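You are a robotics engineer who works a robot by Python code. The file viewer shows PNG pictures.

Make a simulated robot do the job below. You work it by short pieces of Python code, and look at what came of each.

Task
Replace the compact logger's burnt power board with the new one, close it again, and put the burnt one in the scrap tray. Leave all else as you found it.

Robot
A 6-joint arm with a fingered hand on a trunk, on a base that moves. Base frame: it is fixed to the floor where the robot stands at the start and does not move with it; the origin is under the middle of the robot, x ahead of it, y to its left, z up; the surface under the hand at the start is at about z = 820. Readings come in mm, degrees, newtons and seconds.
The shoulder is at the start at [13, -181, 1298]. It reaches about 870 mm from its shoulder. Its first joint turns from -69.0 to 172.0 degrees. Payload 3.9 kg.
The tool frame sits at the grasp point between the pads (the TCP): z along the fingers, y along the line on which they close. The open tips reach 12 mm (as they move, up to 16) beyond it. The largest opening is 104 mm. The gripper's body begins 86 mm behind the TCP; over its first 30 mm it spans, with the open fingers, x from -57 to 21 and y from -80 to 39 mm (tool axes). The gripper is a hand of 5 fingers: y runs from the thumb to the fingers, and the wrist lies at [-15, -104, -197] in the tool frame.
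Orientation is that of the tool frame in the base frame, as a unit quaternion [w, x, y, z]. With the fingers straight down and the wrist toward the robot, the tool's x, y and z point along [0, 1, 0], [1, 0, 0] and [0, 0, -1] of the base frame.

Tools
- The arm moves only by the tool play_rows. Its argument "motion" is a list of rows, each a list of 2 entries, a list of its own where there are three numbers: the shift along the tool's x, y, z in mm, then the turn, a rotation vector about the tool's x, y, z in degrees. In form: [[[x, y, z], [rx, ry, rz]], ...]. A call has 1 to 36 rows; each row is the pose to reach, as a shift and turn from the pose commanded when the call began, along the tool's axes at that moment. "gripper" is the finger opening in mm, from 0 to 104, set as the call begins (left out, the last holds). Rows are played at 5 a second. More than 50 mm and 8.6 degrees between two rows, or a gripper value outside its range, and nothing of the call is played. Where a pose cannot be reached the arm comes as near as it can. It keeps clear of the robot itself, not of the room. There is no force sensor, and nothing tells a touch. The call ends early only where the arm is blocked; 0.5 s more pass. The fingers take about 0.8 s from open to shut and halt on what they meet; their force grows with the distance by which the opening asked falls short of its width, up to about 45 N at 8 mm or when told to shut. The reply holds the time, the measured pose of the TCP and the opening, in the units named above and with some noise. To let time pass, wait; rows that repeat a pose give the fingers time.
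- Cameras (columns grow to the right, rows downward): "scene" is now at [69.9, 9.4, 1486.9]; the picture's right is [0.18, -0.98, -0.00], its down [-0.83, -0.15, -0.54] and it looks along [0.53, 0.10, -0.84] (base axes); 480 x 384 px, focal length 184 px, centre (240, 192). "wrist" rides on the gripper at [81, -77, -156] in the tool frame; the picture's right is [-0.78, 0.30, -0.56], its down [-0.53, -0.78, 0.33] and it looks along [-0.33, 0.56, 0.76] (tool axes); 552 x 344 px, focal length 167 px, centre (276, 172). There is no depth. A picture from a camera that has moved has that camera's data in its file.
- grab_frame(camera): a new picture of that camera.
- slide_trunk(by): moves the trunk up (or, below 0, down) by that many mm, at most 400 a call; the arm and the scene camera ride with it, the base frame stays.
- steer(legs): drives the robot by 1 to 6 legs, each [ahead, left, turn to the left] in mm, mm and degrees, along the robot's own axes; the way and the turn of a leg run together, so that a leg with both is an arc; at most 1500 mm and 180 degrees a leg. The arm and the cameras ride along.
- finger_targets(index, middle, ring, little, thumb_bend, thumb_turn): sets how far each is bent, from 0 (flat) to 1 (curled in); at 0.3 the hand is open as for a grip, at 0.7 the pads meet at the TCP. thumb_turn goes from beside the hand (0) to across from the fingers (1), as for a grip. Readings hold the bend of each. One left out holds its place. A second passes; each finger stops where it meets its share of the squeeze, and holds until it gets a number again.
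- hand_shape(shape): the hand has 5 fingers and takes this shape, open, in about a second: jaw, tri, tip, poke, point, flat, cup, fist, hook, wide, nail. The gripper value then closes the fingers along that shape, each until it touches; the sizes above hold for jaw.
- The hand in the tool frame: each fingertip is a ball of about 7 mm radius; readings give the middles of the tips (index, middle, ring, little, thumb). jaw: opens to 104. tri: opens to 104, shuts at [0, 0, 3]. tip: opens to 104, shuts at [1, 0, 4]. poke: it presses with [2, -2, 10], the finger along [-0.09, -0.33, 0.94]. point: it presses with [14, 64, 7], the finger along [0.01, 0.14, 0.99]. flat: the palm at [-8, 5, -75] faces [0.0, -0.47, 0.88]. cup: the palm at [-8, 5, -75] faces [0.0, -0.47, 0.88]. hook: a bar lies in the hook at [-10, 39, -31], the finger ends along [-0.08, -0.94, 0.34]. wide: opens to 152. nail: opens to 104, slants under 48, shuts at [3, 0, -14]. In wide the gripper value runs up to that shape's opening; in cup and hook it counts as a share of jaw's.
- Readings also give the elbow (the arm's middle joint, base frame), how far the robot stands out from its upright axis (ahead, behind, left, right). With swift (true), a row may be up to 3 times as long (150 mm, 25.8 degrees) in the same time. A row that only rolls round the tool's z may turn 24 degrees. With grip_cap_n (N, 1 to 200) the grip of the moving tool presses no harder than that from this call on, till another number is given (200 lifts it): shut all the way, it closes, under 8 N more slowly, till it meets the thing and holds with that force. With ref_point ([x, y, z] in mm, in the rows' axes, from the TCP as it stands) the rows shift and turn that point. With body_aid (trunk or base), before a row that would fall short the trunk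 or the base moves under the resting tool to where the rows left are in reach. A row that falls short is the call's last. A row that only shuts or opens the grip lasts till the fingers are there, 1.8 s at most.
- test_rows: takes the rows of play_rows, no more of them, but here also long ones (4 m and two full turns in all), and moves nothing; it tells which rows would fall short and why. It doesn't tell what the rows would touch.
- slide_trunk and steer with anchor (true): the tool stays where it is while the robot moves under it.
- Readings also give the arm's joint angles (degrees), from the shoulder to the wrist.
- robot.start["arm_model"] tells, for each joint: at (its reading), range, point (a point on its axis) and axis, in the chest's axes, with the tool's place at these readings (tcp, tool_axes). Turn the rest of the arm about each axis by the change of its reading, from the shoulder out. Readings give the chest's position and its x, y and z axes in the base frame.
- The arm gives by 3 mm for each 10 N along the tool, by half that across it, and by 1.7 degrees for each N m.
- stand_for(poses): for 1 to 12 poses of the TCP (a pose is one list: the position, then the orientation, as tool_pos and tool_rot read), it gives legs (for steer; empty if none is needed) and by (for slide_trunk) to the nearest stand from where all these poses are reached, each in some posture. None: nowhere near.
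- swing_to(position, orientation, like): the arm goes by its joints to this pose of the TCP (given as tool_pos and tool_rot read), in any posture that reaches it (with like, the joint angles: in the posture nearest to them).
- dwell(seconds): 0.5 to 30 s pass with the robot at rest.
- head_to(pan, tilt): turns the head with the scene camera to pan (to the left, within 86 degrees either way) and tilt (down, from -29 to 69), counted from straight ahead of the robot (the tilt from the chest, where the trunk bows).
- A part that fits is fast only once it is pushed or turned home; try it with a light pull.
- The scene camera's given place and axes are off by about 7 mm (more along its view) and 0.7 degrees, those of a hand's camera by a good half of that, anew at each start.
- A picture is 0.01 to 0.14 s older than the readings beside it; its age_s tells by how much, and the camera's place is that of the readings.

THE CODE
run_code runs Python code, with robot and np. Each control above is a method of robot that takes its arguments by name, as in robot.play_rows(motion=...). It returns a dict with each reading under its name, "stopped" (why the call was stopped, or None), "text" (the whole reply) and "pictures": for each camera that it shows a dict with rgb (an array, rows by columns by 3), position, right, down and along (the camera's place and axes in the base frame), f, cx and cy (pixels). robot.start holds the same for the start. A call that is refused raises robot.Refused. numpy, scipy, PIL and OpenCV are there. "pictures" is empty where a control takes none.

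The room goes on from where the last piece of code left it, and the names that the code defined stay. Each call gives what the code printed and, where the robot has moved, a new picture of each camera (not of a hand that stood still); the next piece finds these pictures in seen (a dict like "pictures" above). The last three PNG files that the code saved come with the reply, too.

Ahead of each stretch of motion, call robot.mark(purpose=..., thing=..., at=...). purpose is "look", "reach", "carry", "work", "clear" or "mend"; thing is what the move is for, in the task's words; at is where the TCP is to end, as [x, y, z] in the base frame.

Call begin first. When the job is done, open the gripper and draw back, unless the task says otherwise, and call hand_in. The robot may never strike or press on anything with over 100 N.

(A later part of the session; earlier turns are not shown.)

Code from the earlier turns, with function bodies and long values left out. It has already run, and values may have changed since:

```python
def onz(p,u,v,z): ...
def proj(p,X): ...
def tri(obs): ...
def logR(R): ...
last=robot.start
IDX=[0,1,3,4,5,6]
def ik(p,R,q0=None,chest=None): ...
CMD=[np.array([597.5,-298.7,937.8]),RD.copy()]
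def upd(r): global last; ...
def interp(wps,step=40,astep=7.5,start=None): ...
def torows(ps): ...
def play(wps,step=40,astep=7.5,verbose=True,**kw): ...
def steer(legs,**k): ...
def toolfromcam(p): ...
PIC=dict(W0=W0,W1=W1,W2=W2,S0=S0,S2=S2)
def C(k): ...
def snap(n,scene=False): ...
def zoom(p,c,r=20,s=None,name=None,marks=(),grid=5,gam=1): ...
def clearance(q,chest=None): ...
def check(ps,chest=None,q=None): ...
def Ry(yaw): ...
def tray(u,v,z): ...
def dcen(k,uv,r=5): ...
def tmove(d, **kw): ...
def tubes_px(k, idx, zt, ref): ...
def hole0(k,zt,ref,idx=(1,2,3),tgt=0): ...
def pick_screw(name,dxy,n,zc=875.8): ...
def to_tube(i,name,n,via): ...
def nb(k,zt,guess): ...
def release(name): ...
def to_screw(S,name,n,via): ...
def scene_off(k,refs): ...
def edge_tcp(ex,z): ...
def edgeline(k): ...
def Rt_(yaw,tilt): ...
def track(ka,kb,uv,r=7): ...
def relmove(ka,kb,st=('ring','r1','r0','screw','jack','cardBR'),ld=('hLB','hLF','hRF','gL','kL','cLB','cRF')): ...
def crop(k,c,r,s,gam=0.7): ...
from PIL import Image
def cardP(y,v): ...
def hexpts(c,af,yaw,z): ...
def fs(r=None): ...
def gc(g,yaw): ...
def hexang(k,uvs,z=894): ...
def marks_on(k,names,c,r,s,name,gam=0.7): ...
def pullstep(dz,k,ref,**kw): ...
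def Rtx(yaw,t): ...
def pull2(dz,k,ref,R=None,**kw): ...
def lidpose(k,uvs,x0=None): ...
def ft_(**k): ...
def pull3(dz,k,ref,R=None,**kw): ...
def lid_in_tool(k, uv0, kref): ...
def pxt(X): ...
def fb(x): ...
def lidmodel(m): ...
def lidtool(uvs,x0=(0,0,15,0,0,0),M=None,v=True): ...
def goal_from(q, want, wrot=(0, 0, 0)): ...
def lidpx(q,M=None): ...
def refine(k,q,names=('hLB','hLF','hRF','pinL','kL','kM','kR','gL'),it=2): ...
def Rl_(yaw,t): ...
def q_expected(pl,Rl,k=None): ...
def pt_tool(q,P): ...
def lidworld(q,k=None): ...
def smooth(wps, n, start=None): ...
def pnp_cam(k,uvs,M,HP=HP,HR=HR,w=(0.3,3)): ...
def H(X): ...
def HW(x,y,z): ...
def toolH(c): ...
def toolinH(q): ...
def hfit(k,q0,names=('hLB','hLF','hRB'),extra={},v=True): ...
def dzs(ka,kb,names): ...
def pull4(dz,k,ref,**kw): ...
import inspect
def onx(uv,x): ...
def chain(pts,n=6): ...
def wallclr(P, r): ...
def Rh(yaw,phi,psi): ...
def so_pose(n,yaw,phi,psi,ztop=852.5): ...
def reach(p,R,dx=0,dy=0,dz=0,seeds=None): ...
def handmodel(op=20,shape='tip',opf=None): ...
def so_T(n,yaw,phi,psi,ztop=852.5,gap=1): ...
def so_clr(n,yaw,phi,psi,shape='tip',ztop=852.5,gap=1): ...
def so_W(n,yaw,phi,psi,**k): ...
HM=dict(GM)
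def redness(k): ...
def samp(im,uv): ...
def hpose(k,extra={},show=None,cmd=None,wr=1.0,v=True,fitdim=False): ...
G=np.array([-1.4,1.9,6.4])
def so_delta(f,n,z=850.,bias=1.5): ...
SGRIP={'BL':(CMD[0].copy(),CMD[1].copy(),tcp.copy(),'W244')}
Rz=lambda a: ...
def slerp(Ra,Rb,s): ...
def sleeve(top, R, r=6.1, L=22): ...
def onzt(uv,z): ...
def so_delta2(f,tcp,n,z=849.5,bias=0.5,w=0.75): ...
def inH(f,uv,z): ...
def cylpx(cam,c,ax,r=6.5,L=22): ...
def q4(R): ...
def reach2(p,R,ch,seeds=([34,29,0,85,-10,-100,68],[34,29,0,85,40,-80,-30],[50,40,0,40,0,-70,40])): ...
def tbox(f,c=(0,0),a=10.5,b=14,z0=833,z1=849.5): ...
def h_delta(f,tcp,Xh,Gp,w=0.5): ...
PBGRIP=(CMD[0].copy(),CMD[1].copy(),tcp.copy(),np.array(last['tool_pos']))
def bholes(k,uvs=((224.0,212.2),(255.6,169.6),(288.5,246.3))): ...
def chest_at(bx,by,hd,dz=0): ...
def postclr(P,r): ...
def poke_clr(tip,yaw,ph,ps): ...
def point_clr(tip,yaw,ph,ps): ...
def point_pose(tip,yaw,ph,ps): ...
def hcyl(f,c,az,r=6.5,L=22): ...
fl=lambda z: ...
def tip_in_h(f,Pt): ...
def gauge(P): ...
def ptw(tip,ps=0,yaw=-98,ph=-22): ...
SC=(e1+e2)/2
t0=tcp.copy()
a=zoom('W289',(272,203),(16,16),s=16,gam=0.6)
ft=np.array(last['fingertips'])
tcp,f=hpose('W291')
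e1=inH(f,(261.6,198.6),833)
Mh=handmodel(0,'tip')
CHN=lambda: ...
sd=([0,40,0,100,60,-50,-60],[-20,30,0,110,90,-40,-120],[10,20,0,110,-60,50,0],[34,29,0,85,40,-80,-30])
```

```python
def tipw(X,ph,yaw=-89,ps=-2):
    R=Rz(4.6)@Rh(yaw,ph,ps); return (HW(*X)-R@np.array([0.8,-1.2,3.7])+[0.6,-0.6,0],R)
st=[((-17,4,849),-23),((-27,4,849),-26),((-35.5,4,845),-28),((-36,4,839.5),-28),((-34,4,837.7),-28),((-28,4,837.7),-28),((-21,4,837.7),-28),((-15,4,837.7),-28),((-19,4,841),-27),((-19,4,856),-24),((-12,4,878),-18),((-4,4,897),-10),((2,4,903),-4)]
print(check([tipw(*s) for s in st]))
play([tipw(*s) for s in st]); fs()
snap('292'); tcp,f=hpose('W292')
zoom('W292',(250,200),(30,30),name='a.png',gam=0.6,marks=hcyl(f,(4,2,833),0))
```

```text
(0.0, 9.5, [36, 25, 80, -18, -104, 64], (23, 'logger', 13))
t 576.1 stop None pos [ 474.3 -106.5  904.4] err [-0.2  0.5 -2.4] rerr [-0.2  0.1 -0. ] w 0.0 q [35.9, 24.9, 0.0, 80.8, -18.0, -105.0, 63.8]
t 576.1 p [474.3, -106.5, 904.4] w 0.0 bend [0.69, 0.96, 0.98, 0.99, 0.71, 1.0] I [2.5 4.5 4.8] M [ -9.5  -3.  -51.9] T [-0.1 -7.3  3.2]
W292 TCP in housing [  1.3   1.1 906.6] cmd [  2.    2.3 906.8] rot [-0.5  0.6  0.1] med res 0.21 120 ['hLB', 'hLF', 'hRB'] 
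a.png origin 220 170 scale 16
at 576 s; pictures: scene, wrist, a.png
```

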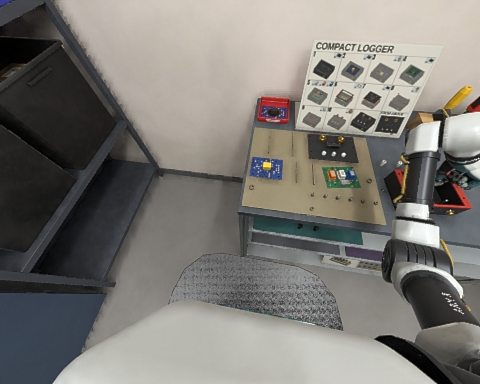

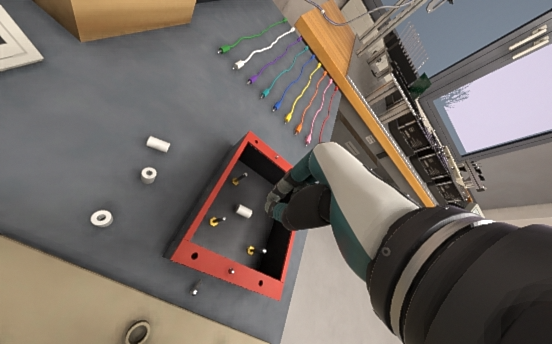

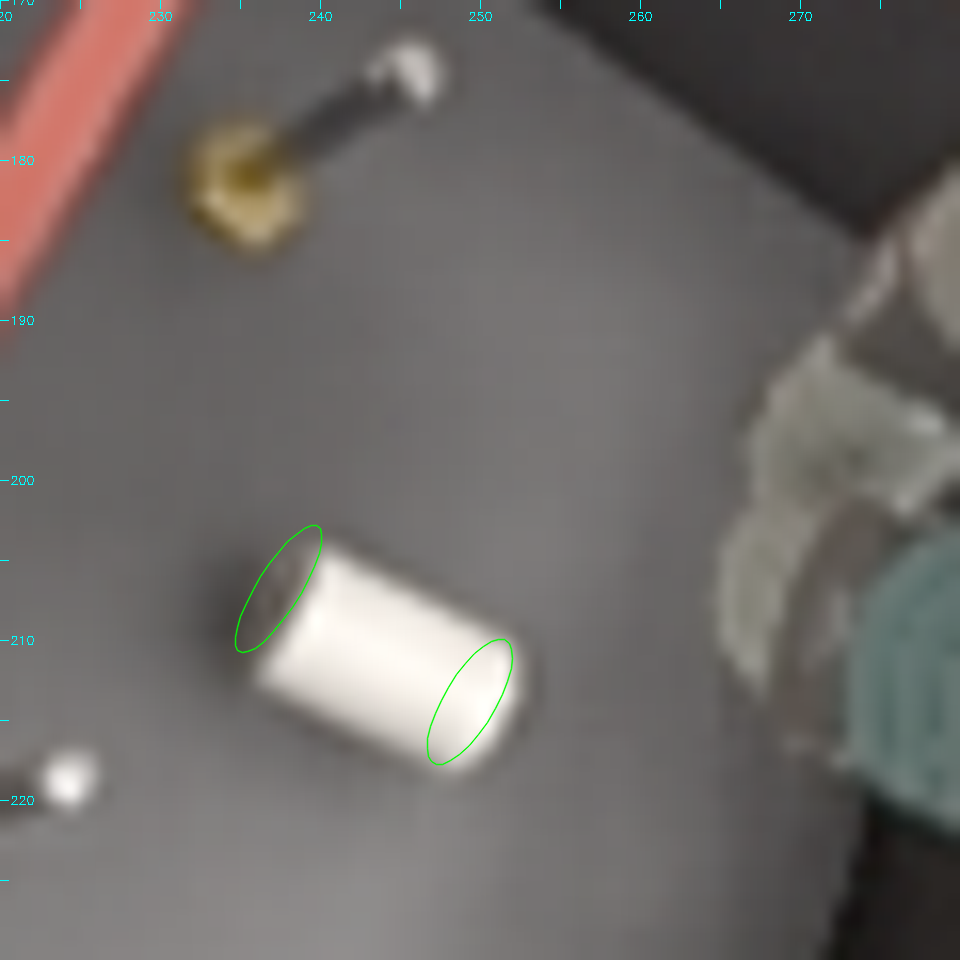

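```python
e1=inH(f,(237.3,207.8),833); e2=inH(f,(249.8,214.4),833); print(e1,e2); SC=(e1+e2)/2; print(SC,np.degrees(np.arctan2(*(e2-e1)[1::-1])))
def jpath(wps,q=None,start=None,chest=None):
    q=np.array(last['joint angles']) if q is None else q; out=[]
    for p,R in interp(wps,25,6,start):
        q,e=ik(p,R,q,chest); out.append((round(e,1),np.round(q).astype(int)[IDX].tolist(),clearance(q,chest)))
    return out
for yawf,yy in ((80,340),(90,340),(90,320),(100,330)):
    RF=Rh(yawf,-76,0)
    wps=[(HW(0,3,900),Ry(-83)),(np.array([470,0,930.]),Rh(-30,-12,0)),(np.array([465,150,930.]),Rh(30,-35,0)),(np.array([445,yy-40,905.]),Rh(yawf-8,-66,0)),(np.array([440,yy,870.]),RF),(np.array([440,yy,842.]),RF)]
    o=jpath(wps); print(yawf,yy,max(x[0] for x in o),min(x[2] for x in o)); print([x[1] for x in o[::5]],o[-1])
```

```text
[ 14.4   3.4 833. ] [ -8.1   2.4 833. ]
[  3.15   2.9  833.  ] -177.4551956201869
80 340 16.7 (15, 'bench', 13)
[[33, 28, 84, -11, -103, 67], [28, 25, 98, -10, -102, 44], [26, 21, 108, -5, -102, 20], [21, 9, 119, -11, -95, -10], [17, -4, 126, -11, -90, -42], [4, -23, 133, -7, -74, -80], [-8, -23, 136, 21, -65, -116], [-16, -23, 126, 40, -50, -142]] (np.float64(4.0), [-16, -23, 126, 40, -50, -142], (15, 'bench', 13))
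90 340 0.0 (16, 'bench', 13)
[[33, 28, 84, -11, -103, 67], [28, 25, 98, -10, -102, 44], [26, 21, 108, -5, -102, 20], [21, 9, 119, -11, -95, -10], [17, -4, 126, -11, -90, -42], [5, -17, 134, -1, -77, -76], [-6, -19, 137, 22, -70, -110], [-13, -14, 128, 46, -57, -138]] (np.float64(0.0), [-14, -13, 126, 48, -55, -139], (16, 'bench', 13))
90 320 0.0 (16, 'bench', 13)
[[33, 28, 84, -11, -103, 67], [28, 25, 98, -10, -102, 44], [26, 21, 108, -5, -102, 20], [21, 9, 119, -11, -95, -10], [17, -4, 126, -11, -90, -42], [5, -14, 134, 0, -77, -74], [-6, -11, 137, 25, -68, -105], [-13, -8, 129, 49, -54, -134]] (np.float64(0.0), [-14, -7, 127, 51, -52, -136], (16, 'bench', 13))
100 330 0.0 (7, 'bench', 14)
[[33, 28, 84, -11, -103, 67], [28, 25, 98, -10, -102, 44], [26, 21, 108, -5, -102, 20], [21, 9, 119, -11, -95, -10], [17, -4, 126, -11, -90, -42], [6, -10, 134, 3, -79, -70], [-3, -5, 137, 28, -71, -94], [-9, 0, 132, 53, -62, -125]] (np.float64(0.0), [-10, 1, 124, 61, -57, -138], (7, 'bench', 14))
at 576 s; pictures: none, as the robot has not moved
```

```python
RN=Rz(4.6)@Rh(-87.5,-2,0)
tg=HW(SC[0],SC[1],833)-RN@np.array([5,-1.5,-11.]); print(tg)
robot.mark(purpose='mend',thing='standoff that fell into the housing',at=[float(v) for v in tg])
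upd(robot.hand_shape(shape='nail')); fs()
play(smooth([(tg+[0,0,75],RN)],3),gripper=25,grip_cap_n=200); fs()
play(smooth([(tg+[0,0,50],RN),(tg+[0,0,18],RN)],7)); fs()
snap('293'); tcp,f=hpose('W293'); ft=np.array(last['fingertips']); print(ft)
print(f(np.array([SC[0],SC[1],833-879])))
zoom('W293',(272,205),(35,35),name='a.png',gam=0.6,marks=hcyl(f,(SC[0],SC[1],833),2.5)+[pxt(ft[0])[0],pxt(ft[4])[0]])
```

```text
[ 470.45 -108.41  822.18]
t 577.0 p [474.3, -106.8, 904.4] w 94.2 bend [0.33, 0.93, 0.96, 0.97, 0.35, 0.98] I [-0.3 53.9  4.4] M [ -9.7  -4.2 -46.5] T [ -0.3 -55.1   3.7]
t 578.2 stop None pos [ 470.1 -108.1  896. ] err [-0.4  0.3 -1.2] rerr [-0.1 -0.3  0.2] w 36.8 q [32.8, 27.3, 0.0, 84.1, -12.1, -103.9, 65.4]
t 578.2 p [470.1, -108.1, 896.0] w 36.8 bend [0.7, 0.93, 0.95, 0.96, 0.42, 1.0] I [  1.9  22.8 -14.2] M [ -9.7  -4.2 -46.5] T [  1.1 -24.4 -15.2]
t 580.2 stop None pos [ 470.1 -109.2  839. ] err [-0.4 -0.8 -1.2] rerr [0.  0.1 0. ] w 25.4 q [29.1, 25.6, 0.0, 79.3, -12.9, -96.6, 69.0]
t 580.2 p [470.1, -109.2, 839.0] w 25.4 bend [0.71, 0.93, 0.95, 0.96, 0.5, 1.0] I [  2.2  18.8 -13.7] M [ -9.7  -4.2 -46.5] T [  2.1 -20.2 -15.5]
W293 TCP in housing [ -1.    0.6 842.2] cmd [ -2.2   1.2 840.2] rot [-2.3  2.6  0.1] med res 0.15 113 ['hLF', 'hRB'] 
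[[  2.2  18.8 -13.7]
 [ -9.7  -4.2 -46.5]
 [-24.4  -7.  -55.9]
 [-36.1  -7.6 -61.1]
 [  2.1 -20.2 -15.5]]
[[ 4.12 -1.72  9.3 ]]
a.png origin 237 170 scale 14
at 580 s; pictures: scene, wrist, a.png
```

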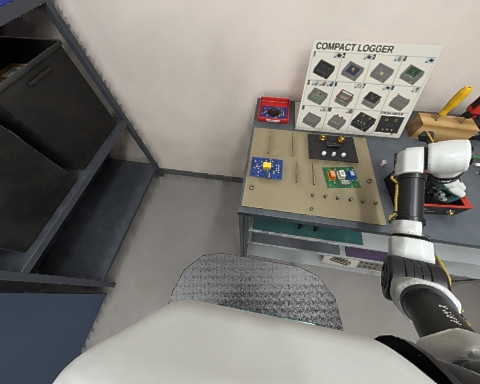

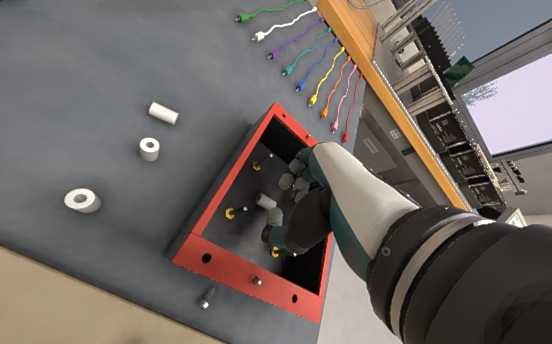

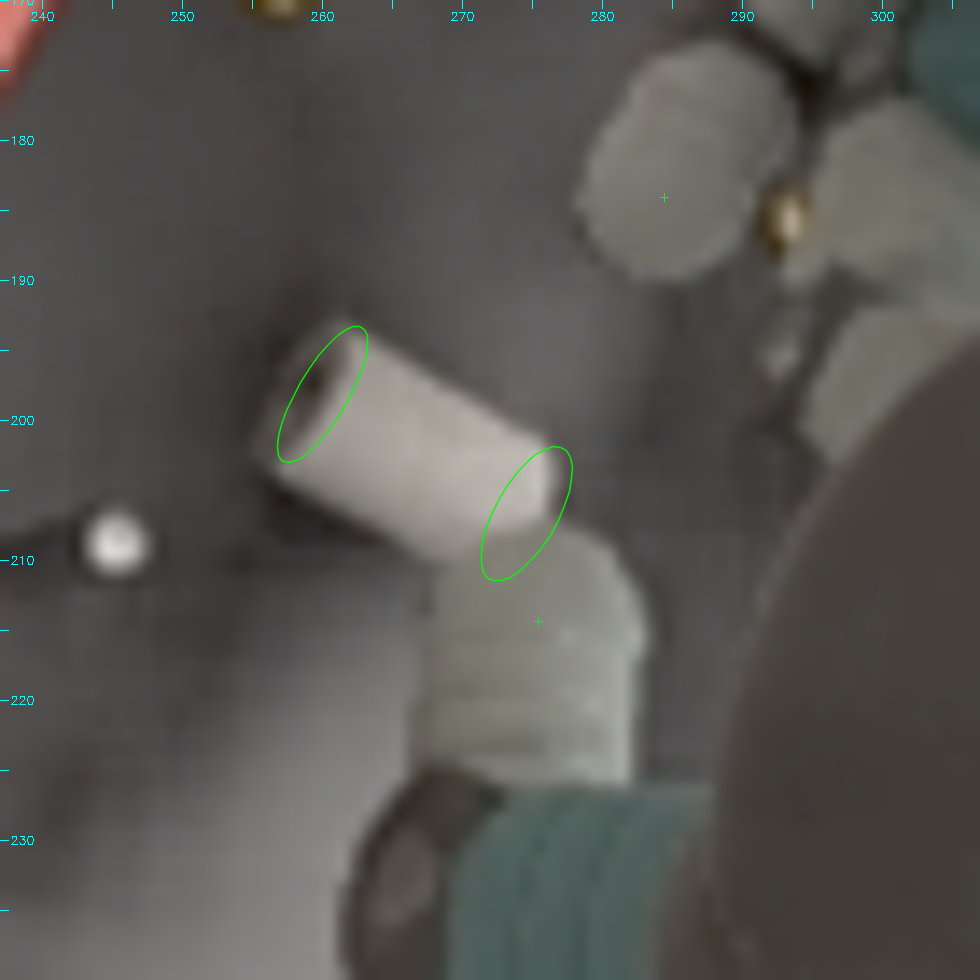

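```python
tcp,f=hpose('W293',wr=4.0)
rect=lambda a,b,z=0:np.array([(a,b,z),(a,-b,z),(-a,-b,z),(-a,b,z),(a,b,z)],float)
mk=[pxt(f(rect(58,70.6))),pxt(f(rect(64.6,89.6))),pxt(f(rect(64.6,89.6,-59)))]+[pxt(f(np.array(v,float)))[0] for n,v in HM.items() if n[0] in 'hp']+hcyl(f,(SC[0],SC[1],833),2.5)
zoom('W293',(255,212),(100,115),name='a.png',gam=0.7,marks=mk)
for k in ('W249','W285','W292','W293'):
    p=C(k); print(k,toolfromcam(PIC[k])[0])
p=C('W293'); print(onz(p,81.5,198,842),onz(p,149,145.5,842),onz(p,206.5,258.5,879),H(onz(p,206.5,258.5,879)),H(onz(p,294.5,298.5,879)))
```

```text
W293 TCP in housing [ -3.   -0.4 841.3] cmd [ -2.2   1.2 840.2] rot [-0.3  0.1 -0.1] med res 0.3 113 ['hLB', 'hLF', 'hRB'] 
a.png origin 155 97 scale 4
W249 [433.54 -67.13 891.53]
W285 [ 456.53 -110.67  887.47]
W292 [ 473.71 -107.61  904.85]
W293 [ 469.37 -109.01  840.56]
[594.94 -20.04 842.  ] [596.56 -73.45 842.  ] [513.56 -23.75 879.  ] [ 47.6  82.1 879. ] [-30.9  81.8 879. ]
at 580 s; pictures: a.png
```

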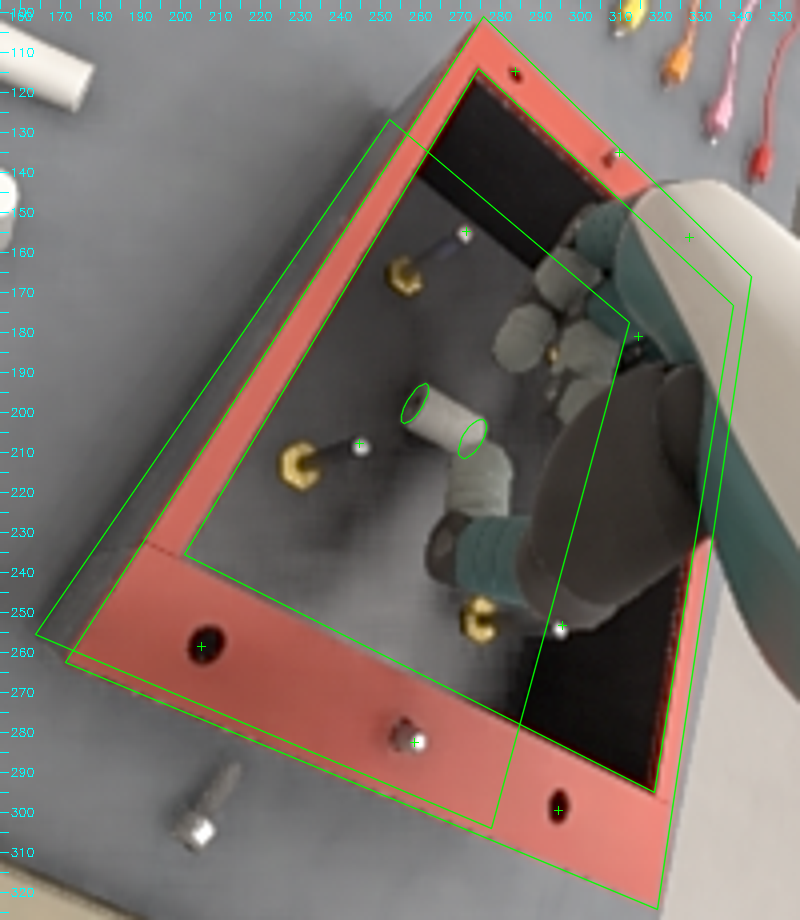

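```python
src=inspect.getsource(hpose).replace('(R0@rv(x[3:])).T+R0@x[:3]','(R0@rv(x[3:6])).T+R0@x[:3]').replace('wr=1.0','wr=3.0')
import linecache; linecache.cache['hp']=(len(src),None,src.splitlines(True),'hp'); exec(compile(src,'hp','exec'))
for k,c in (('W241',(np.array([477.68,-109,915]),Ry(-85.4))),('W268',PBGRIP[:2]),('W244',SGRIP['BL'][:2]),('W251',SGRIP['FL'][:2]),('W262',SGRIP['BR'][:2])):
    hpose(k,cmd=c,fitdim=True)
tcp,f=hpose('W293'); X=f(np.array([SC[0],SC[1],833-879]))[0]; print(X)
p0=CMD[0].copy()
play([(p0+[0,0.7,z],CMD[1]) for z in (-6,-11,-14.5,-16.5)]); fs()
snap('294'); tcp,f=hpose('W294'); ft=np.array(last['fingertips'])
print(f(np.array([SC[0],SC[1],833-879])))
zoom('W294',(275,203),(30,30),name='a.png',gam=0.6,marks=hcyl(f,(SC[0],SC[1],833),2.5)+[pxt(ft[0])[0],pxt(ft[4])[0]])
```

```text
W241 TCP in housing [  5.1  -0.6 918.3] cmd [  5.  -0. 915.] rot [-0.2 -0.1  0. ] med res 0.08 118 ['hLB', 'hLF', 'hRB'] [58.6 71.7 65.4 90.1  0.9]
W268 TCP in housing [ -0.8   2.  848.5] cmd [  1.2   2.  845.4] rot [-0.   0.1 -0.1] med res 0.07 104 ['hLB', 'hLF'] [58.5 71.6 65.2 90.1  0.9]
W244 TCP in housing [ 36.5  32.8 857.1] cmd [ 36.8  33.9 853.7] rot [-0.2 -0.1 -0. ] med res 0.12 117 ['hLB', 'hLF', 'hRB', 'hRF'] [59.  71.6 65.8 90.1  1. ]
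W251 TCP in housing [-31.1  45.9 856.5] cmd [-30.8  45.8 852.8] rot [ 0.   0.1 -0.1] med res 0.07 100 ['hLB', 'hLF', 'hRB'] [58.8 71.6 65.4 90.5  1. ]
W262 TCP in housing [ 28.5 -32.8 853.6] cmd [ 31.  -33.4 851.1] rot [ 0.   0.3 -0.1] med res 0.11 126 ['hLF', 'hRB', 'hRF'] [58.7 73.1 65.5 90.1  2.3]
W293 TCP in housing [ -1.4   0.4 842.1] cmd [ -2.2   1.2 840.2] rot [-1.9  2.   0. ] med res 0.18 113 ['hLB', 'hLF', 'hRB'] 
[ 4.68 -1.98  9.17]
t 581.4 stop None pos [ 469.7 -109.2  822.7] err [-0.8 -1.5 -1. ] rerr [0.  0.1 0. ] w 25.4 q [28.3, 24.9, 0.0, 77.4, -13.4, -94.2, 70.0]
t 581.4 p [469.7, -109.2, 822.7] w 25.4 bend [0.71, 0.93, 0.95, 0.96, 0.5, 1.0] I [  2.2  18.8 -13.7] M [ -9.7  -4.2 -46.5] T [  2.1 -20.2 -15.5]
W294 TCP in housing [ -0.5   1.3 825.6] cmd [ -2.1   1.9 823.7] rot [-1.7  1.8  0. ] med res 0.2 109 ['hLF', 'hRB'] 
[[ 3.73 -1.65 -7.38]]
a.png origin 245 173 scale 16
at 581 s; pictures: scene, wrist, a.png
```

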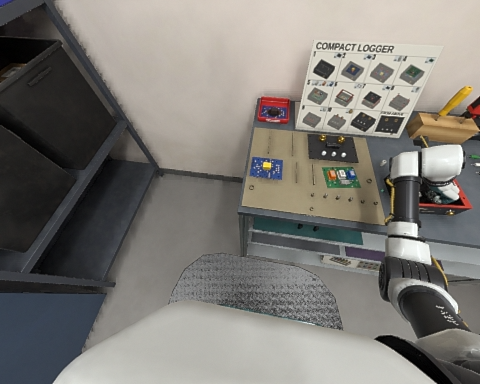

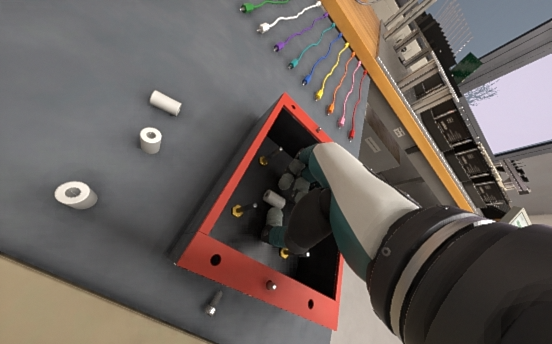

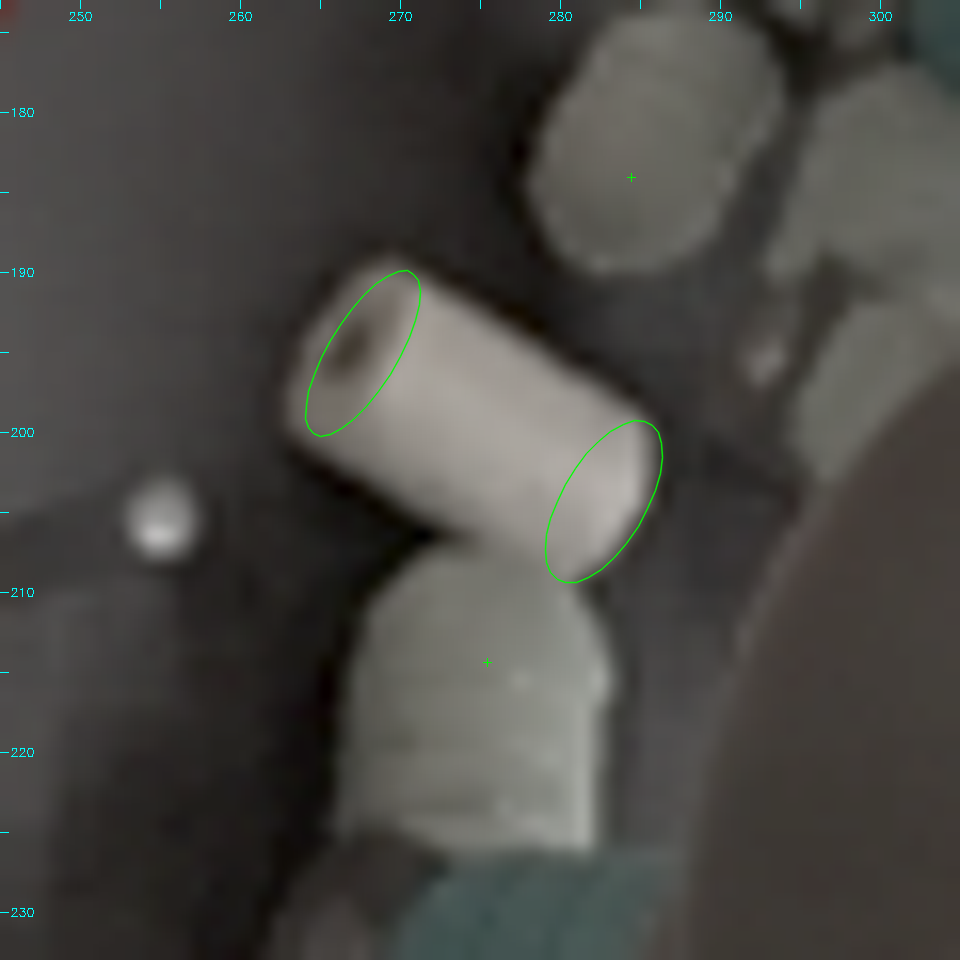

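```python
DIM=[58.7,71.6,65.4,90.2]; GT=1.0
tcp,f=hpose('W294'); t0=tcp.copy()
p0=CMD[0].copy()
play([(p0+[0,0,-2],CMD[1]),(p0+[0,0,-3.2],CMD[1])]); fs()
snap('295'); tcp,f=hpose('W295'); print(tcp-t0)
play([(CMD[0],CMD[1])]*3,gripper=0,grip_cap_n=5); fs()
snap('296'); tcp,f=hpose('W296'); a=zoom('W296',(277,200),(20,20),s=14,gam=0.6)
p0=CMD[0].copy()
play([(p0+[0,0,z],CMD[1]) for z in (4,10,17)]); fs()
snap('297'); tcp,f=hpose('W297'); b=zoom('W297',(277,200),(20,20),s=14,gam=0.6)
Image.fromarray(np.hstack([a,b])).save('a.png')
```

```text
W294 TCP in housing [ -1.8   0.7 825.6] cmd [ -2.1   1.9 823.7] rot [-0.3  0.  -0. ] med res 0.13 110 ['hLF', 'hRB'] 
t 582.2 stop None pos [ 469.  -107.9  819.6] err [-1.5 -0.2 -0.9] rerr [0.  0.1 0. ] w 25.4 q [28.1, 24.7, 0.0, 77.2, -13.6, -93.8, 70.2]
t 582.2 p [469.0, -107.9, 819.6] w 25.4 bend [0.71, 0.93, 0.95, 0.96, 0.5, 1.0] I [  2.2  18.8 -13.7] M [ -9.7  -4.2 -46.5] T [  2.1 -20.2 -15.5]
W295 TCP in housing [ -1.7   1.7 822.5] cmd [ -2.1   1.9 820.5] rot [-0.4  0.1 -0. ] med res 0.13 110 ['hLF', 'hRB'] 
[ 0.11  1.04 -3.13]
t 584.1 stop None pos [ 469.  -107.9  819.6] err [-1.5 -0.2 -0.9] rerr [0.  0.1 0. ] w 7.7 q [28.2, 24.7, 0.0, 77.2, -13.6, -93.8, 70.2]
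t 584.1 p [469.0, -107.9, 819.6] w 7.7 bend [0.75, 0.98, 1.0, 1.0, 0.5, 1.0] I [  3.7  10.1 -13.8] M [ -8.7  -2.9 -54.5] T [  3.1 -12.7 -14.7]
W296 TCP in housing [ -1.7   1.7 822.6] cmd [ -2.1   1.9 820.5] rot [-0.4  0.1 -0. ] med res 0.14 110 ['hLF', 'hRB'] 
t 585.1 stop None pos [ 470.3 -107.9  837.3] err [-0.2 -0.2 -0.2] rerr [0.  0.1 0. ] w 7.7 q [29.1, 25.4, 0.0, 79.0, -13.2, -96.2, 69.1]
t 585.1 p [470.3, -107.9, 837.3] w 7.7 bend [0.75, 1.0, 1.0, 1.0, 0.5, 1.0] I [  3.7  10.1 -13.8] M [ -8.8  -1.6 -57.4] T [  3.1 -12.7 -14.7]
W297 TCP in housing [ -1.4   1.  839.9] cmd [ -2.1   1.9 837.5] rot [-0.3  0.  -0. ] med res 0.13 115 ['hLF', 'hRB']
at 585 s; pictures: scene, wrist, a.png
```

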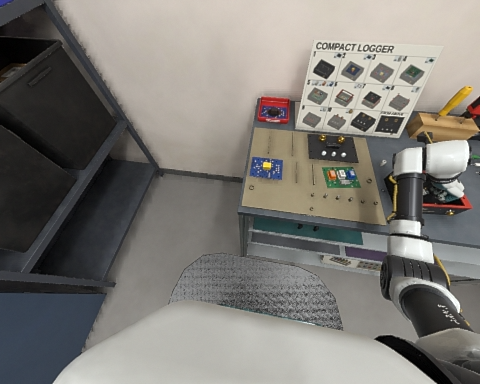

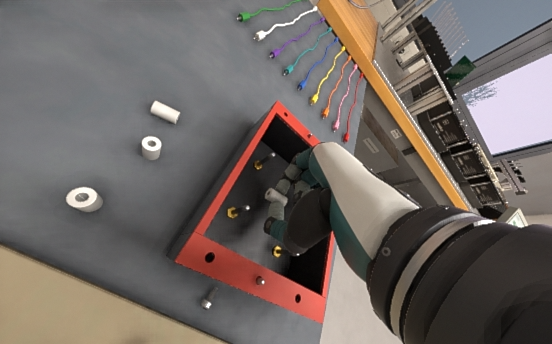

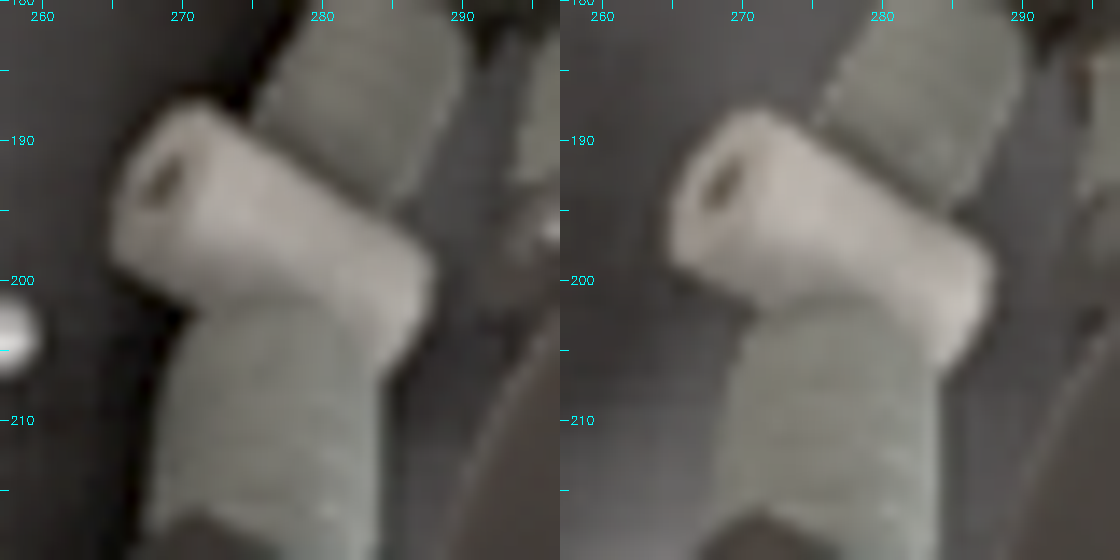

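```python
for z in (-9,-11,-13): print(z,onzt((268.6,193.2),z).round(1),onzt((284.2,202.2),z).round(1))
robot.mark(purpose='mend',thing='standoff that fell into the housing',at=[440,335,842])
p0=CMD[0].copy()
play(smooth([(p0+[0,0,45],CMD[1]),(p0+[0,4,62],CMD[1])],6)); fs()
snap('298'); b=zoom('W298',(277,200),(20,20),s=14,gam=0.6); a=zoom('W297',(277,200),(20,20),s=14,gam=0.6)
Image.fromarray(np.hstack([a,b])).save('a.png')
# height of the mat from the foot of a rib / the mat's corner seen in two pictures
print(tri([(C('W278'),190.5,289.5),(C('W270'),72,261)]))
```

```text
-9 [15.1  0.1 -9. ] [-7.5  0.8 -9. ]
-11 [ 16.  -1. -11.] [ -6.3  -0.3 -11. ]
-13 [ 16.9  -2.1 -13. ] [ -5.1  -1.3 -13. ]
t 586.8 stop None pos [ 469.7 -104.2  898.4] err [-0.8 -0.5 -1.1] rerr [0.  0.1 0. ] w 7.7 q [33.1, 26.8, 0.0, 84.5, -12.7, -104.8, 65.0]
t 586.8 p [469.7, -104.2, 898.4] w 7.7 bend [0.75, 1.0, 1.0, 1.0, 0.5, 1.0] I [  3.7  10.1 -13.8] M [ -8.8  -1.6 -57.4] T [  3.1 -12.7 -14.7]
(array([348.12,  19.16, 829.98]), [array([ 0.5, -1.4]), array([-2. ,  1.2])])
at 587 s; pictures: scene, wrist, a.png
```

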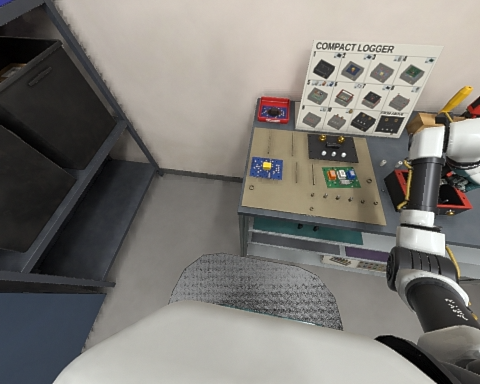

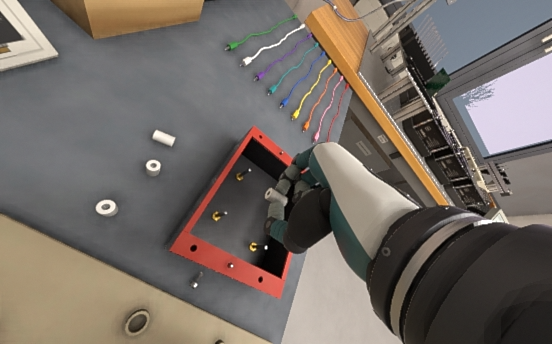

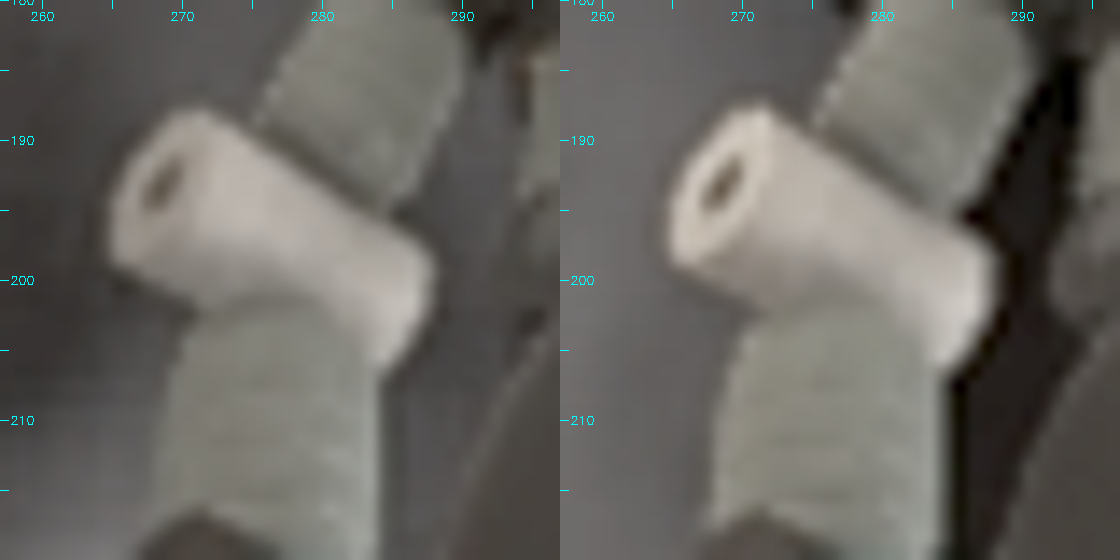

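```python
ks=['W249','W250','W255','W256','W266','W267','W278','W270']
ims=[]
for k in ks:
    p=C(k); uv=proj(p,np.array([347,18,829.]))
    ims.append(zoom(k,uv,10,s=16,marks=[uv,proj(p,np.array([347,18,820.]))])); print(k,uv.round(1))
Image.fromarray(np.vstack([np.hstack(ims[:4]),np.hstack(ims[4:])])).save('a.png')
p=C('W264'); xs=np.array([[x,18,z] for x in (600,700) for z in (820,830)],float)
zoom('W264',(240,65),(50,35),name='b.png',marks=list(proj(p,xs)))
```

```text
W249 [206.4 289.7]
W250 [213.6 308.5]
W255 [167.4  81.3]
W256 [166.7  63.5]
W266 [ 56.2 260.8]
W267 [ 31.5 263.3]
W278 [191.5 288.8]
W270 [ 70.4 263.9]
b.png origin 190 30 scale 14
at 587 s; pictures: a.png, b.png
```

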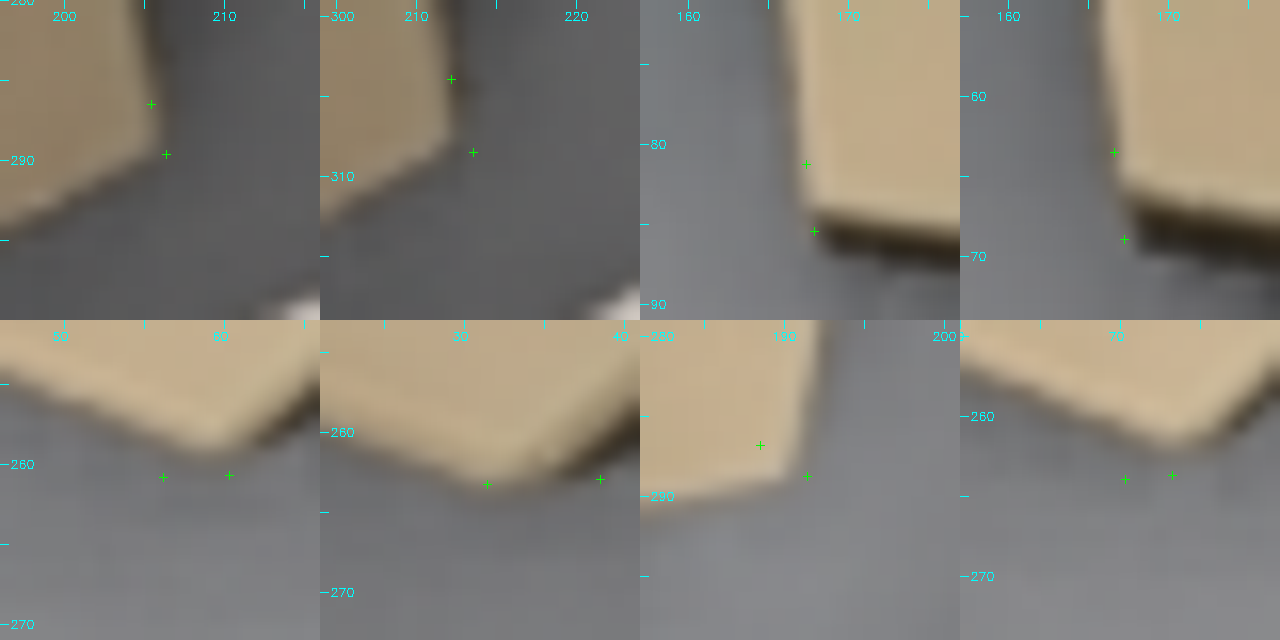

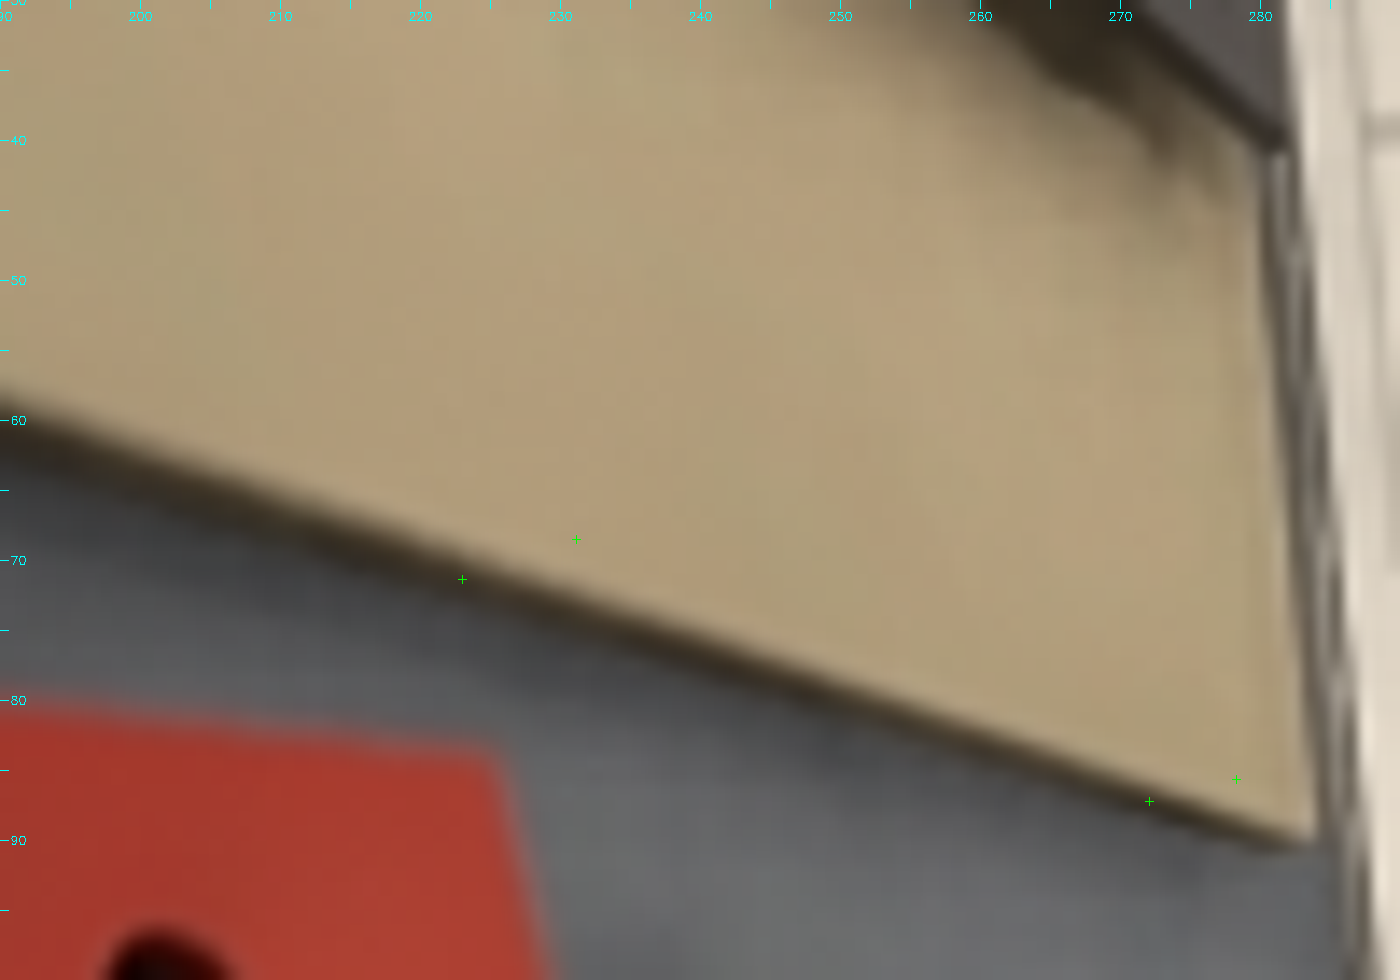

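```python
RF=Rh(90,-78,0); R0=CMD[1].copy()
wps=[(np.array([470,-60,915.]),slerp(R0,Rh(-30,-12,0),.4)),(np.array([470,10,925.]),Rh(-30,-12,0)),(np.array([465,150,925.]),Rh(30,-35,0)),(np.array([445,290,905.]),Rh(82,-67,0)),(np.array([436,333,878.]),RF),(np.array([436,335,858.]),RF)]
o=jpath(wps+[(np.array([436,335,842.]),RF)]); print(max(x[0] for x in o),min(x[2] for x in o),o[-1])
ps=smooth(wps,33); print(max(np.linalg.norm(logR(a[1].T@b[1])) for a,b in zip(ps[:-1],ps[1:])))
print(robot.test_rows(motion=torows(interp(ps+[(np.array([436,335,842.]),RF)],60,8.5)))['text'])
```

```text
0.0 (13, 'bench', 13) (np.float64(0.0), [-15, -11, 126, 51, -52, -142], (13, 'bench', 13))
8.482994374495343
would fall short: row 19, 20, 21, 22, 23, 24, 25, 26, 27, 28, 29, 30, 31, 32, 33, 34 (row 19: the arm would meet the robot's body; short by 7.0 mm and 3.0 degrees; another posture of the arm reaches the last pose; with body_aid the robot looks for a place from which the rows are in reach)
fingertips at the last pose, as now bent (base frame): [[421.0, 345.0, 840.0], [382.0, 333.0, 862.0], [378.0, 330.0, 879.0], [375.0, 329.0, 891.0], [420.0, 322.0, 842.0]]
at 587 s; pictures: scene, wrist
```

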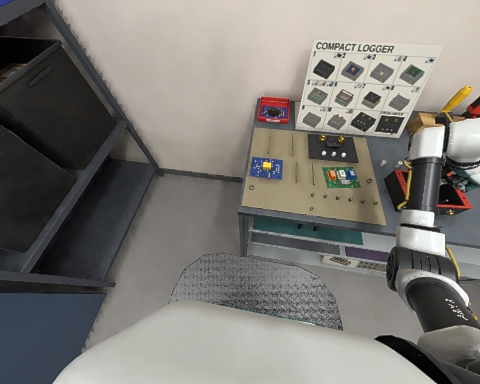

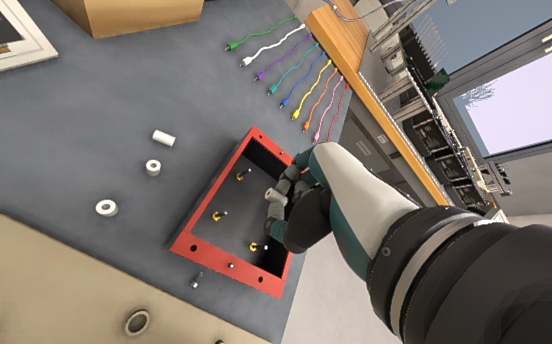

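```python
s=C('S271')
for uv in [(270,157),(184,207),(176,208),(114,243),(112,249),(0,303)]: print(uv,np.round(onz(s,*uv,0)))
def jp2(ch):
    Q=[]
    for P,R in [((436,335,842),RF),((510,405,850),Ry(0)),((510,405,900),Ry(0))]:
        Q.append(reach2(P,R,ch,([-10,10,0,120,50,-50,-130],[34,29,0,85,-10,-100,68]))[:3])
    return Q
for b in [(-80,560,0),(-100,600,0),(-60,620,0),(-13,600,0),(-100,480,15)]: print(b,jp2(chest_at(*b)))
```

```text
(270, 157) [ 930. 1313.    0.]
(184, 207) [   9. 1312.    0.]
(176, 208) [ -50. 1342.    0.]
(114, 243) [-563. 1347.    0.]
(112, 249) [-588. 1310.    0.]
(0, 303) [-1302.  1384.     0.]
(-80, 560, 0) [(0, 31, [-5, 28, 113, 81, -35, -135]), (0, 11, [31, -12, 90, -12, -81, 0]), (0, 10, [36, -13, 93, -12, -88, -1])]
(-100, 600, 0) [(0, 31, [-1, 34, 106, 93, -34, -141]), (0, 18, [35, -5, 85, -5, -80, 0]), (0, 17, [38, -6, 89, -5, -87, 0])]
(-60, 620, 0) [(0, 22, [-10, 45, 110, 109, -26, -150]), (0, 20, [28, -3, 96, -2, -84, -1]), (0, 20, [33, -3, 100, -3, -92, -1])]
(-13, 600, 0) [(0, 15, [-20, 51, 118, 118, -17, -157]), (0, 16, [21, -7, 107, -7, -88, -3]), (0, 15, [26, -8, 110, -8, -96, -3])]
(-100, 480, 15) [(0, 24, [-16, 28, 120, 56, -19, -113]), (0, 18, [28, -5, 94, -13, -83, 12]), (0, 18, [33, -5, 98, -14, -91, 11])]
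at 587 s; pictures: none, as the robot has not moved
```

```python
r=steer([[-99,176,0.7]]); fs()
R0=CMD[1].copy()
wps=[(np.array([405,130,915.]),Rh(-30,-12,0)),(np.array([430,220,915.]),Rh(30,-35,0)),(np.array([438,305,900.]),Rh(80,-66,0)),(np.array([436,333,876.]),RF),(np.array([436,335,858.]),RF)]
o=jpath(wps+[(np.array([436,335,842.]),RF)]); print(max(x[0] for x in o),min(x[2] for x in o),o[-1])
ps=smooth(wps,34); print(max(np.linalg.norm(logR(a[1].T@b[1])) for a,b in zip(ps[:-1],ps[1:])))
print(robot.test_rows(motion=torows(interp(wps+[(np.array([436,335,842.]),RF)],60,8.5)))['text'])
snap('299'); zoom('W299',(277,200),(20,20),s=14,gam=0.6,name='a.png')
```

```text
None [-109.8, 592.5, -0.2] [378.6, 76.7, 898.9] [0.001, 0.997, 0.069, -0.018] [530.0, 323.0, 292.0, 564.0] [-121.3, 586.7, 1204.8]
t 589.2 p [378.6, 76.7, 898.9] w 7.7 bend [0.75, 1.0, 1.0, 1.0, 0.5, 1.0] I [  3.7  10.1 -13.8] M [ -8.8  -1.6 -57.4] T [  3.1 -12.7 -14.7]
0.0 (13, 'bench', 13) (np.float64(0.0), [0, 31, 106, 89, -35, -140], (13, 'bench', 13))
7.983994705407383
every row is in reach
fingertips at the last pose, as now bent (base frame): [[422.0, 346.0, 841.0], [383.0, 334.0, 863.0], [379.0, 331.0, 880.0], [376.0, 330.0, 891.0], [420.0, 323.0, 842.0]]
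a.png origin 257 180 scale 14
at 589 s; pictures: scene, wrist, a.png
```

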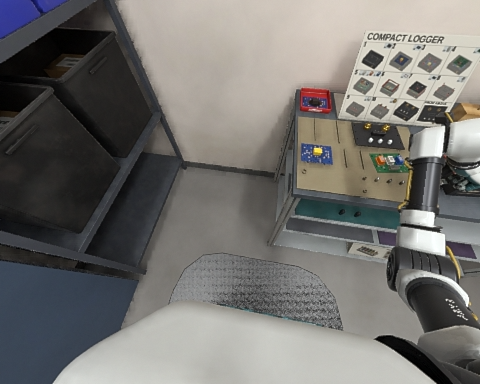

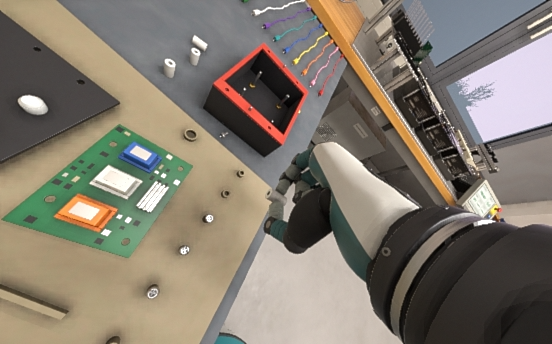

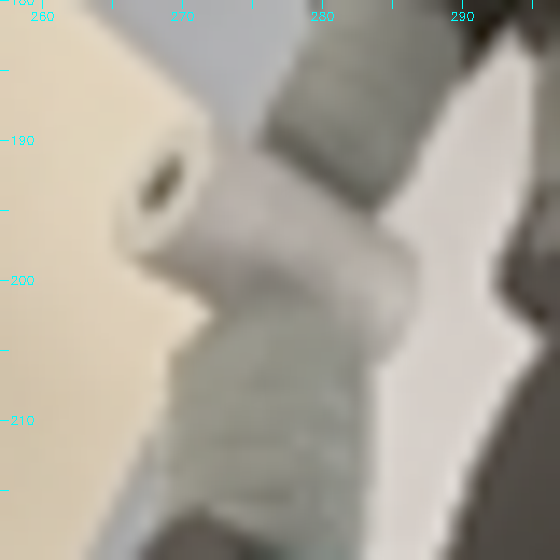

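```python
play(ps,astep=8.4); fs()
snap('300',True); zoom('W300',(265,195),(45,40),gam=0.8,name='a.png')
uv=proj(C('S300'),np.array([420,335,845.])); zoom('S300',uv,(30,24),name='b.png')
```

```text
t 597.3 stop None pos [436.7 335.7 858. ] err [0.7 0.7 0. ] rerr [ 0.1 -0.1 -0.1] w 5.6 q [0.2, 31.6, 0.0, 108.7, 84.7, -35.4, -134.3]
t 597.3 p [436.7, 335.7, 858.0] w 5.6 bend [0.75, 1.0, 1.0, 1.0, 0.5, 1.0] I [  4.    7.9 -13.6] M [ -7.6  -2.1 -56.7] T [  3.1 -12.7 -14.7]
a.png origin 220 155 scale 12
b.png origin 309 149 scale 20
at 597 s; pictures: scene, wrist, a.png, b.png
```

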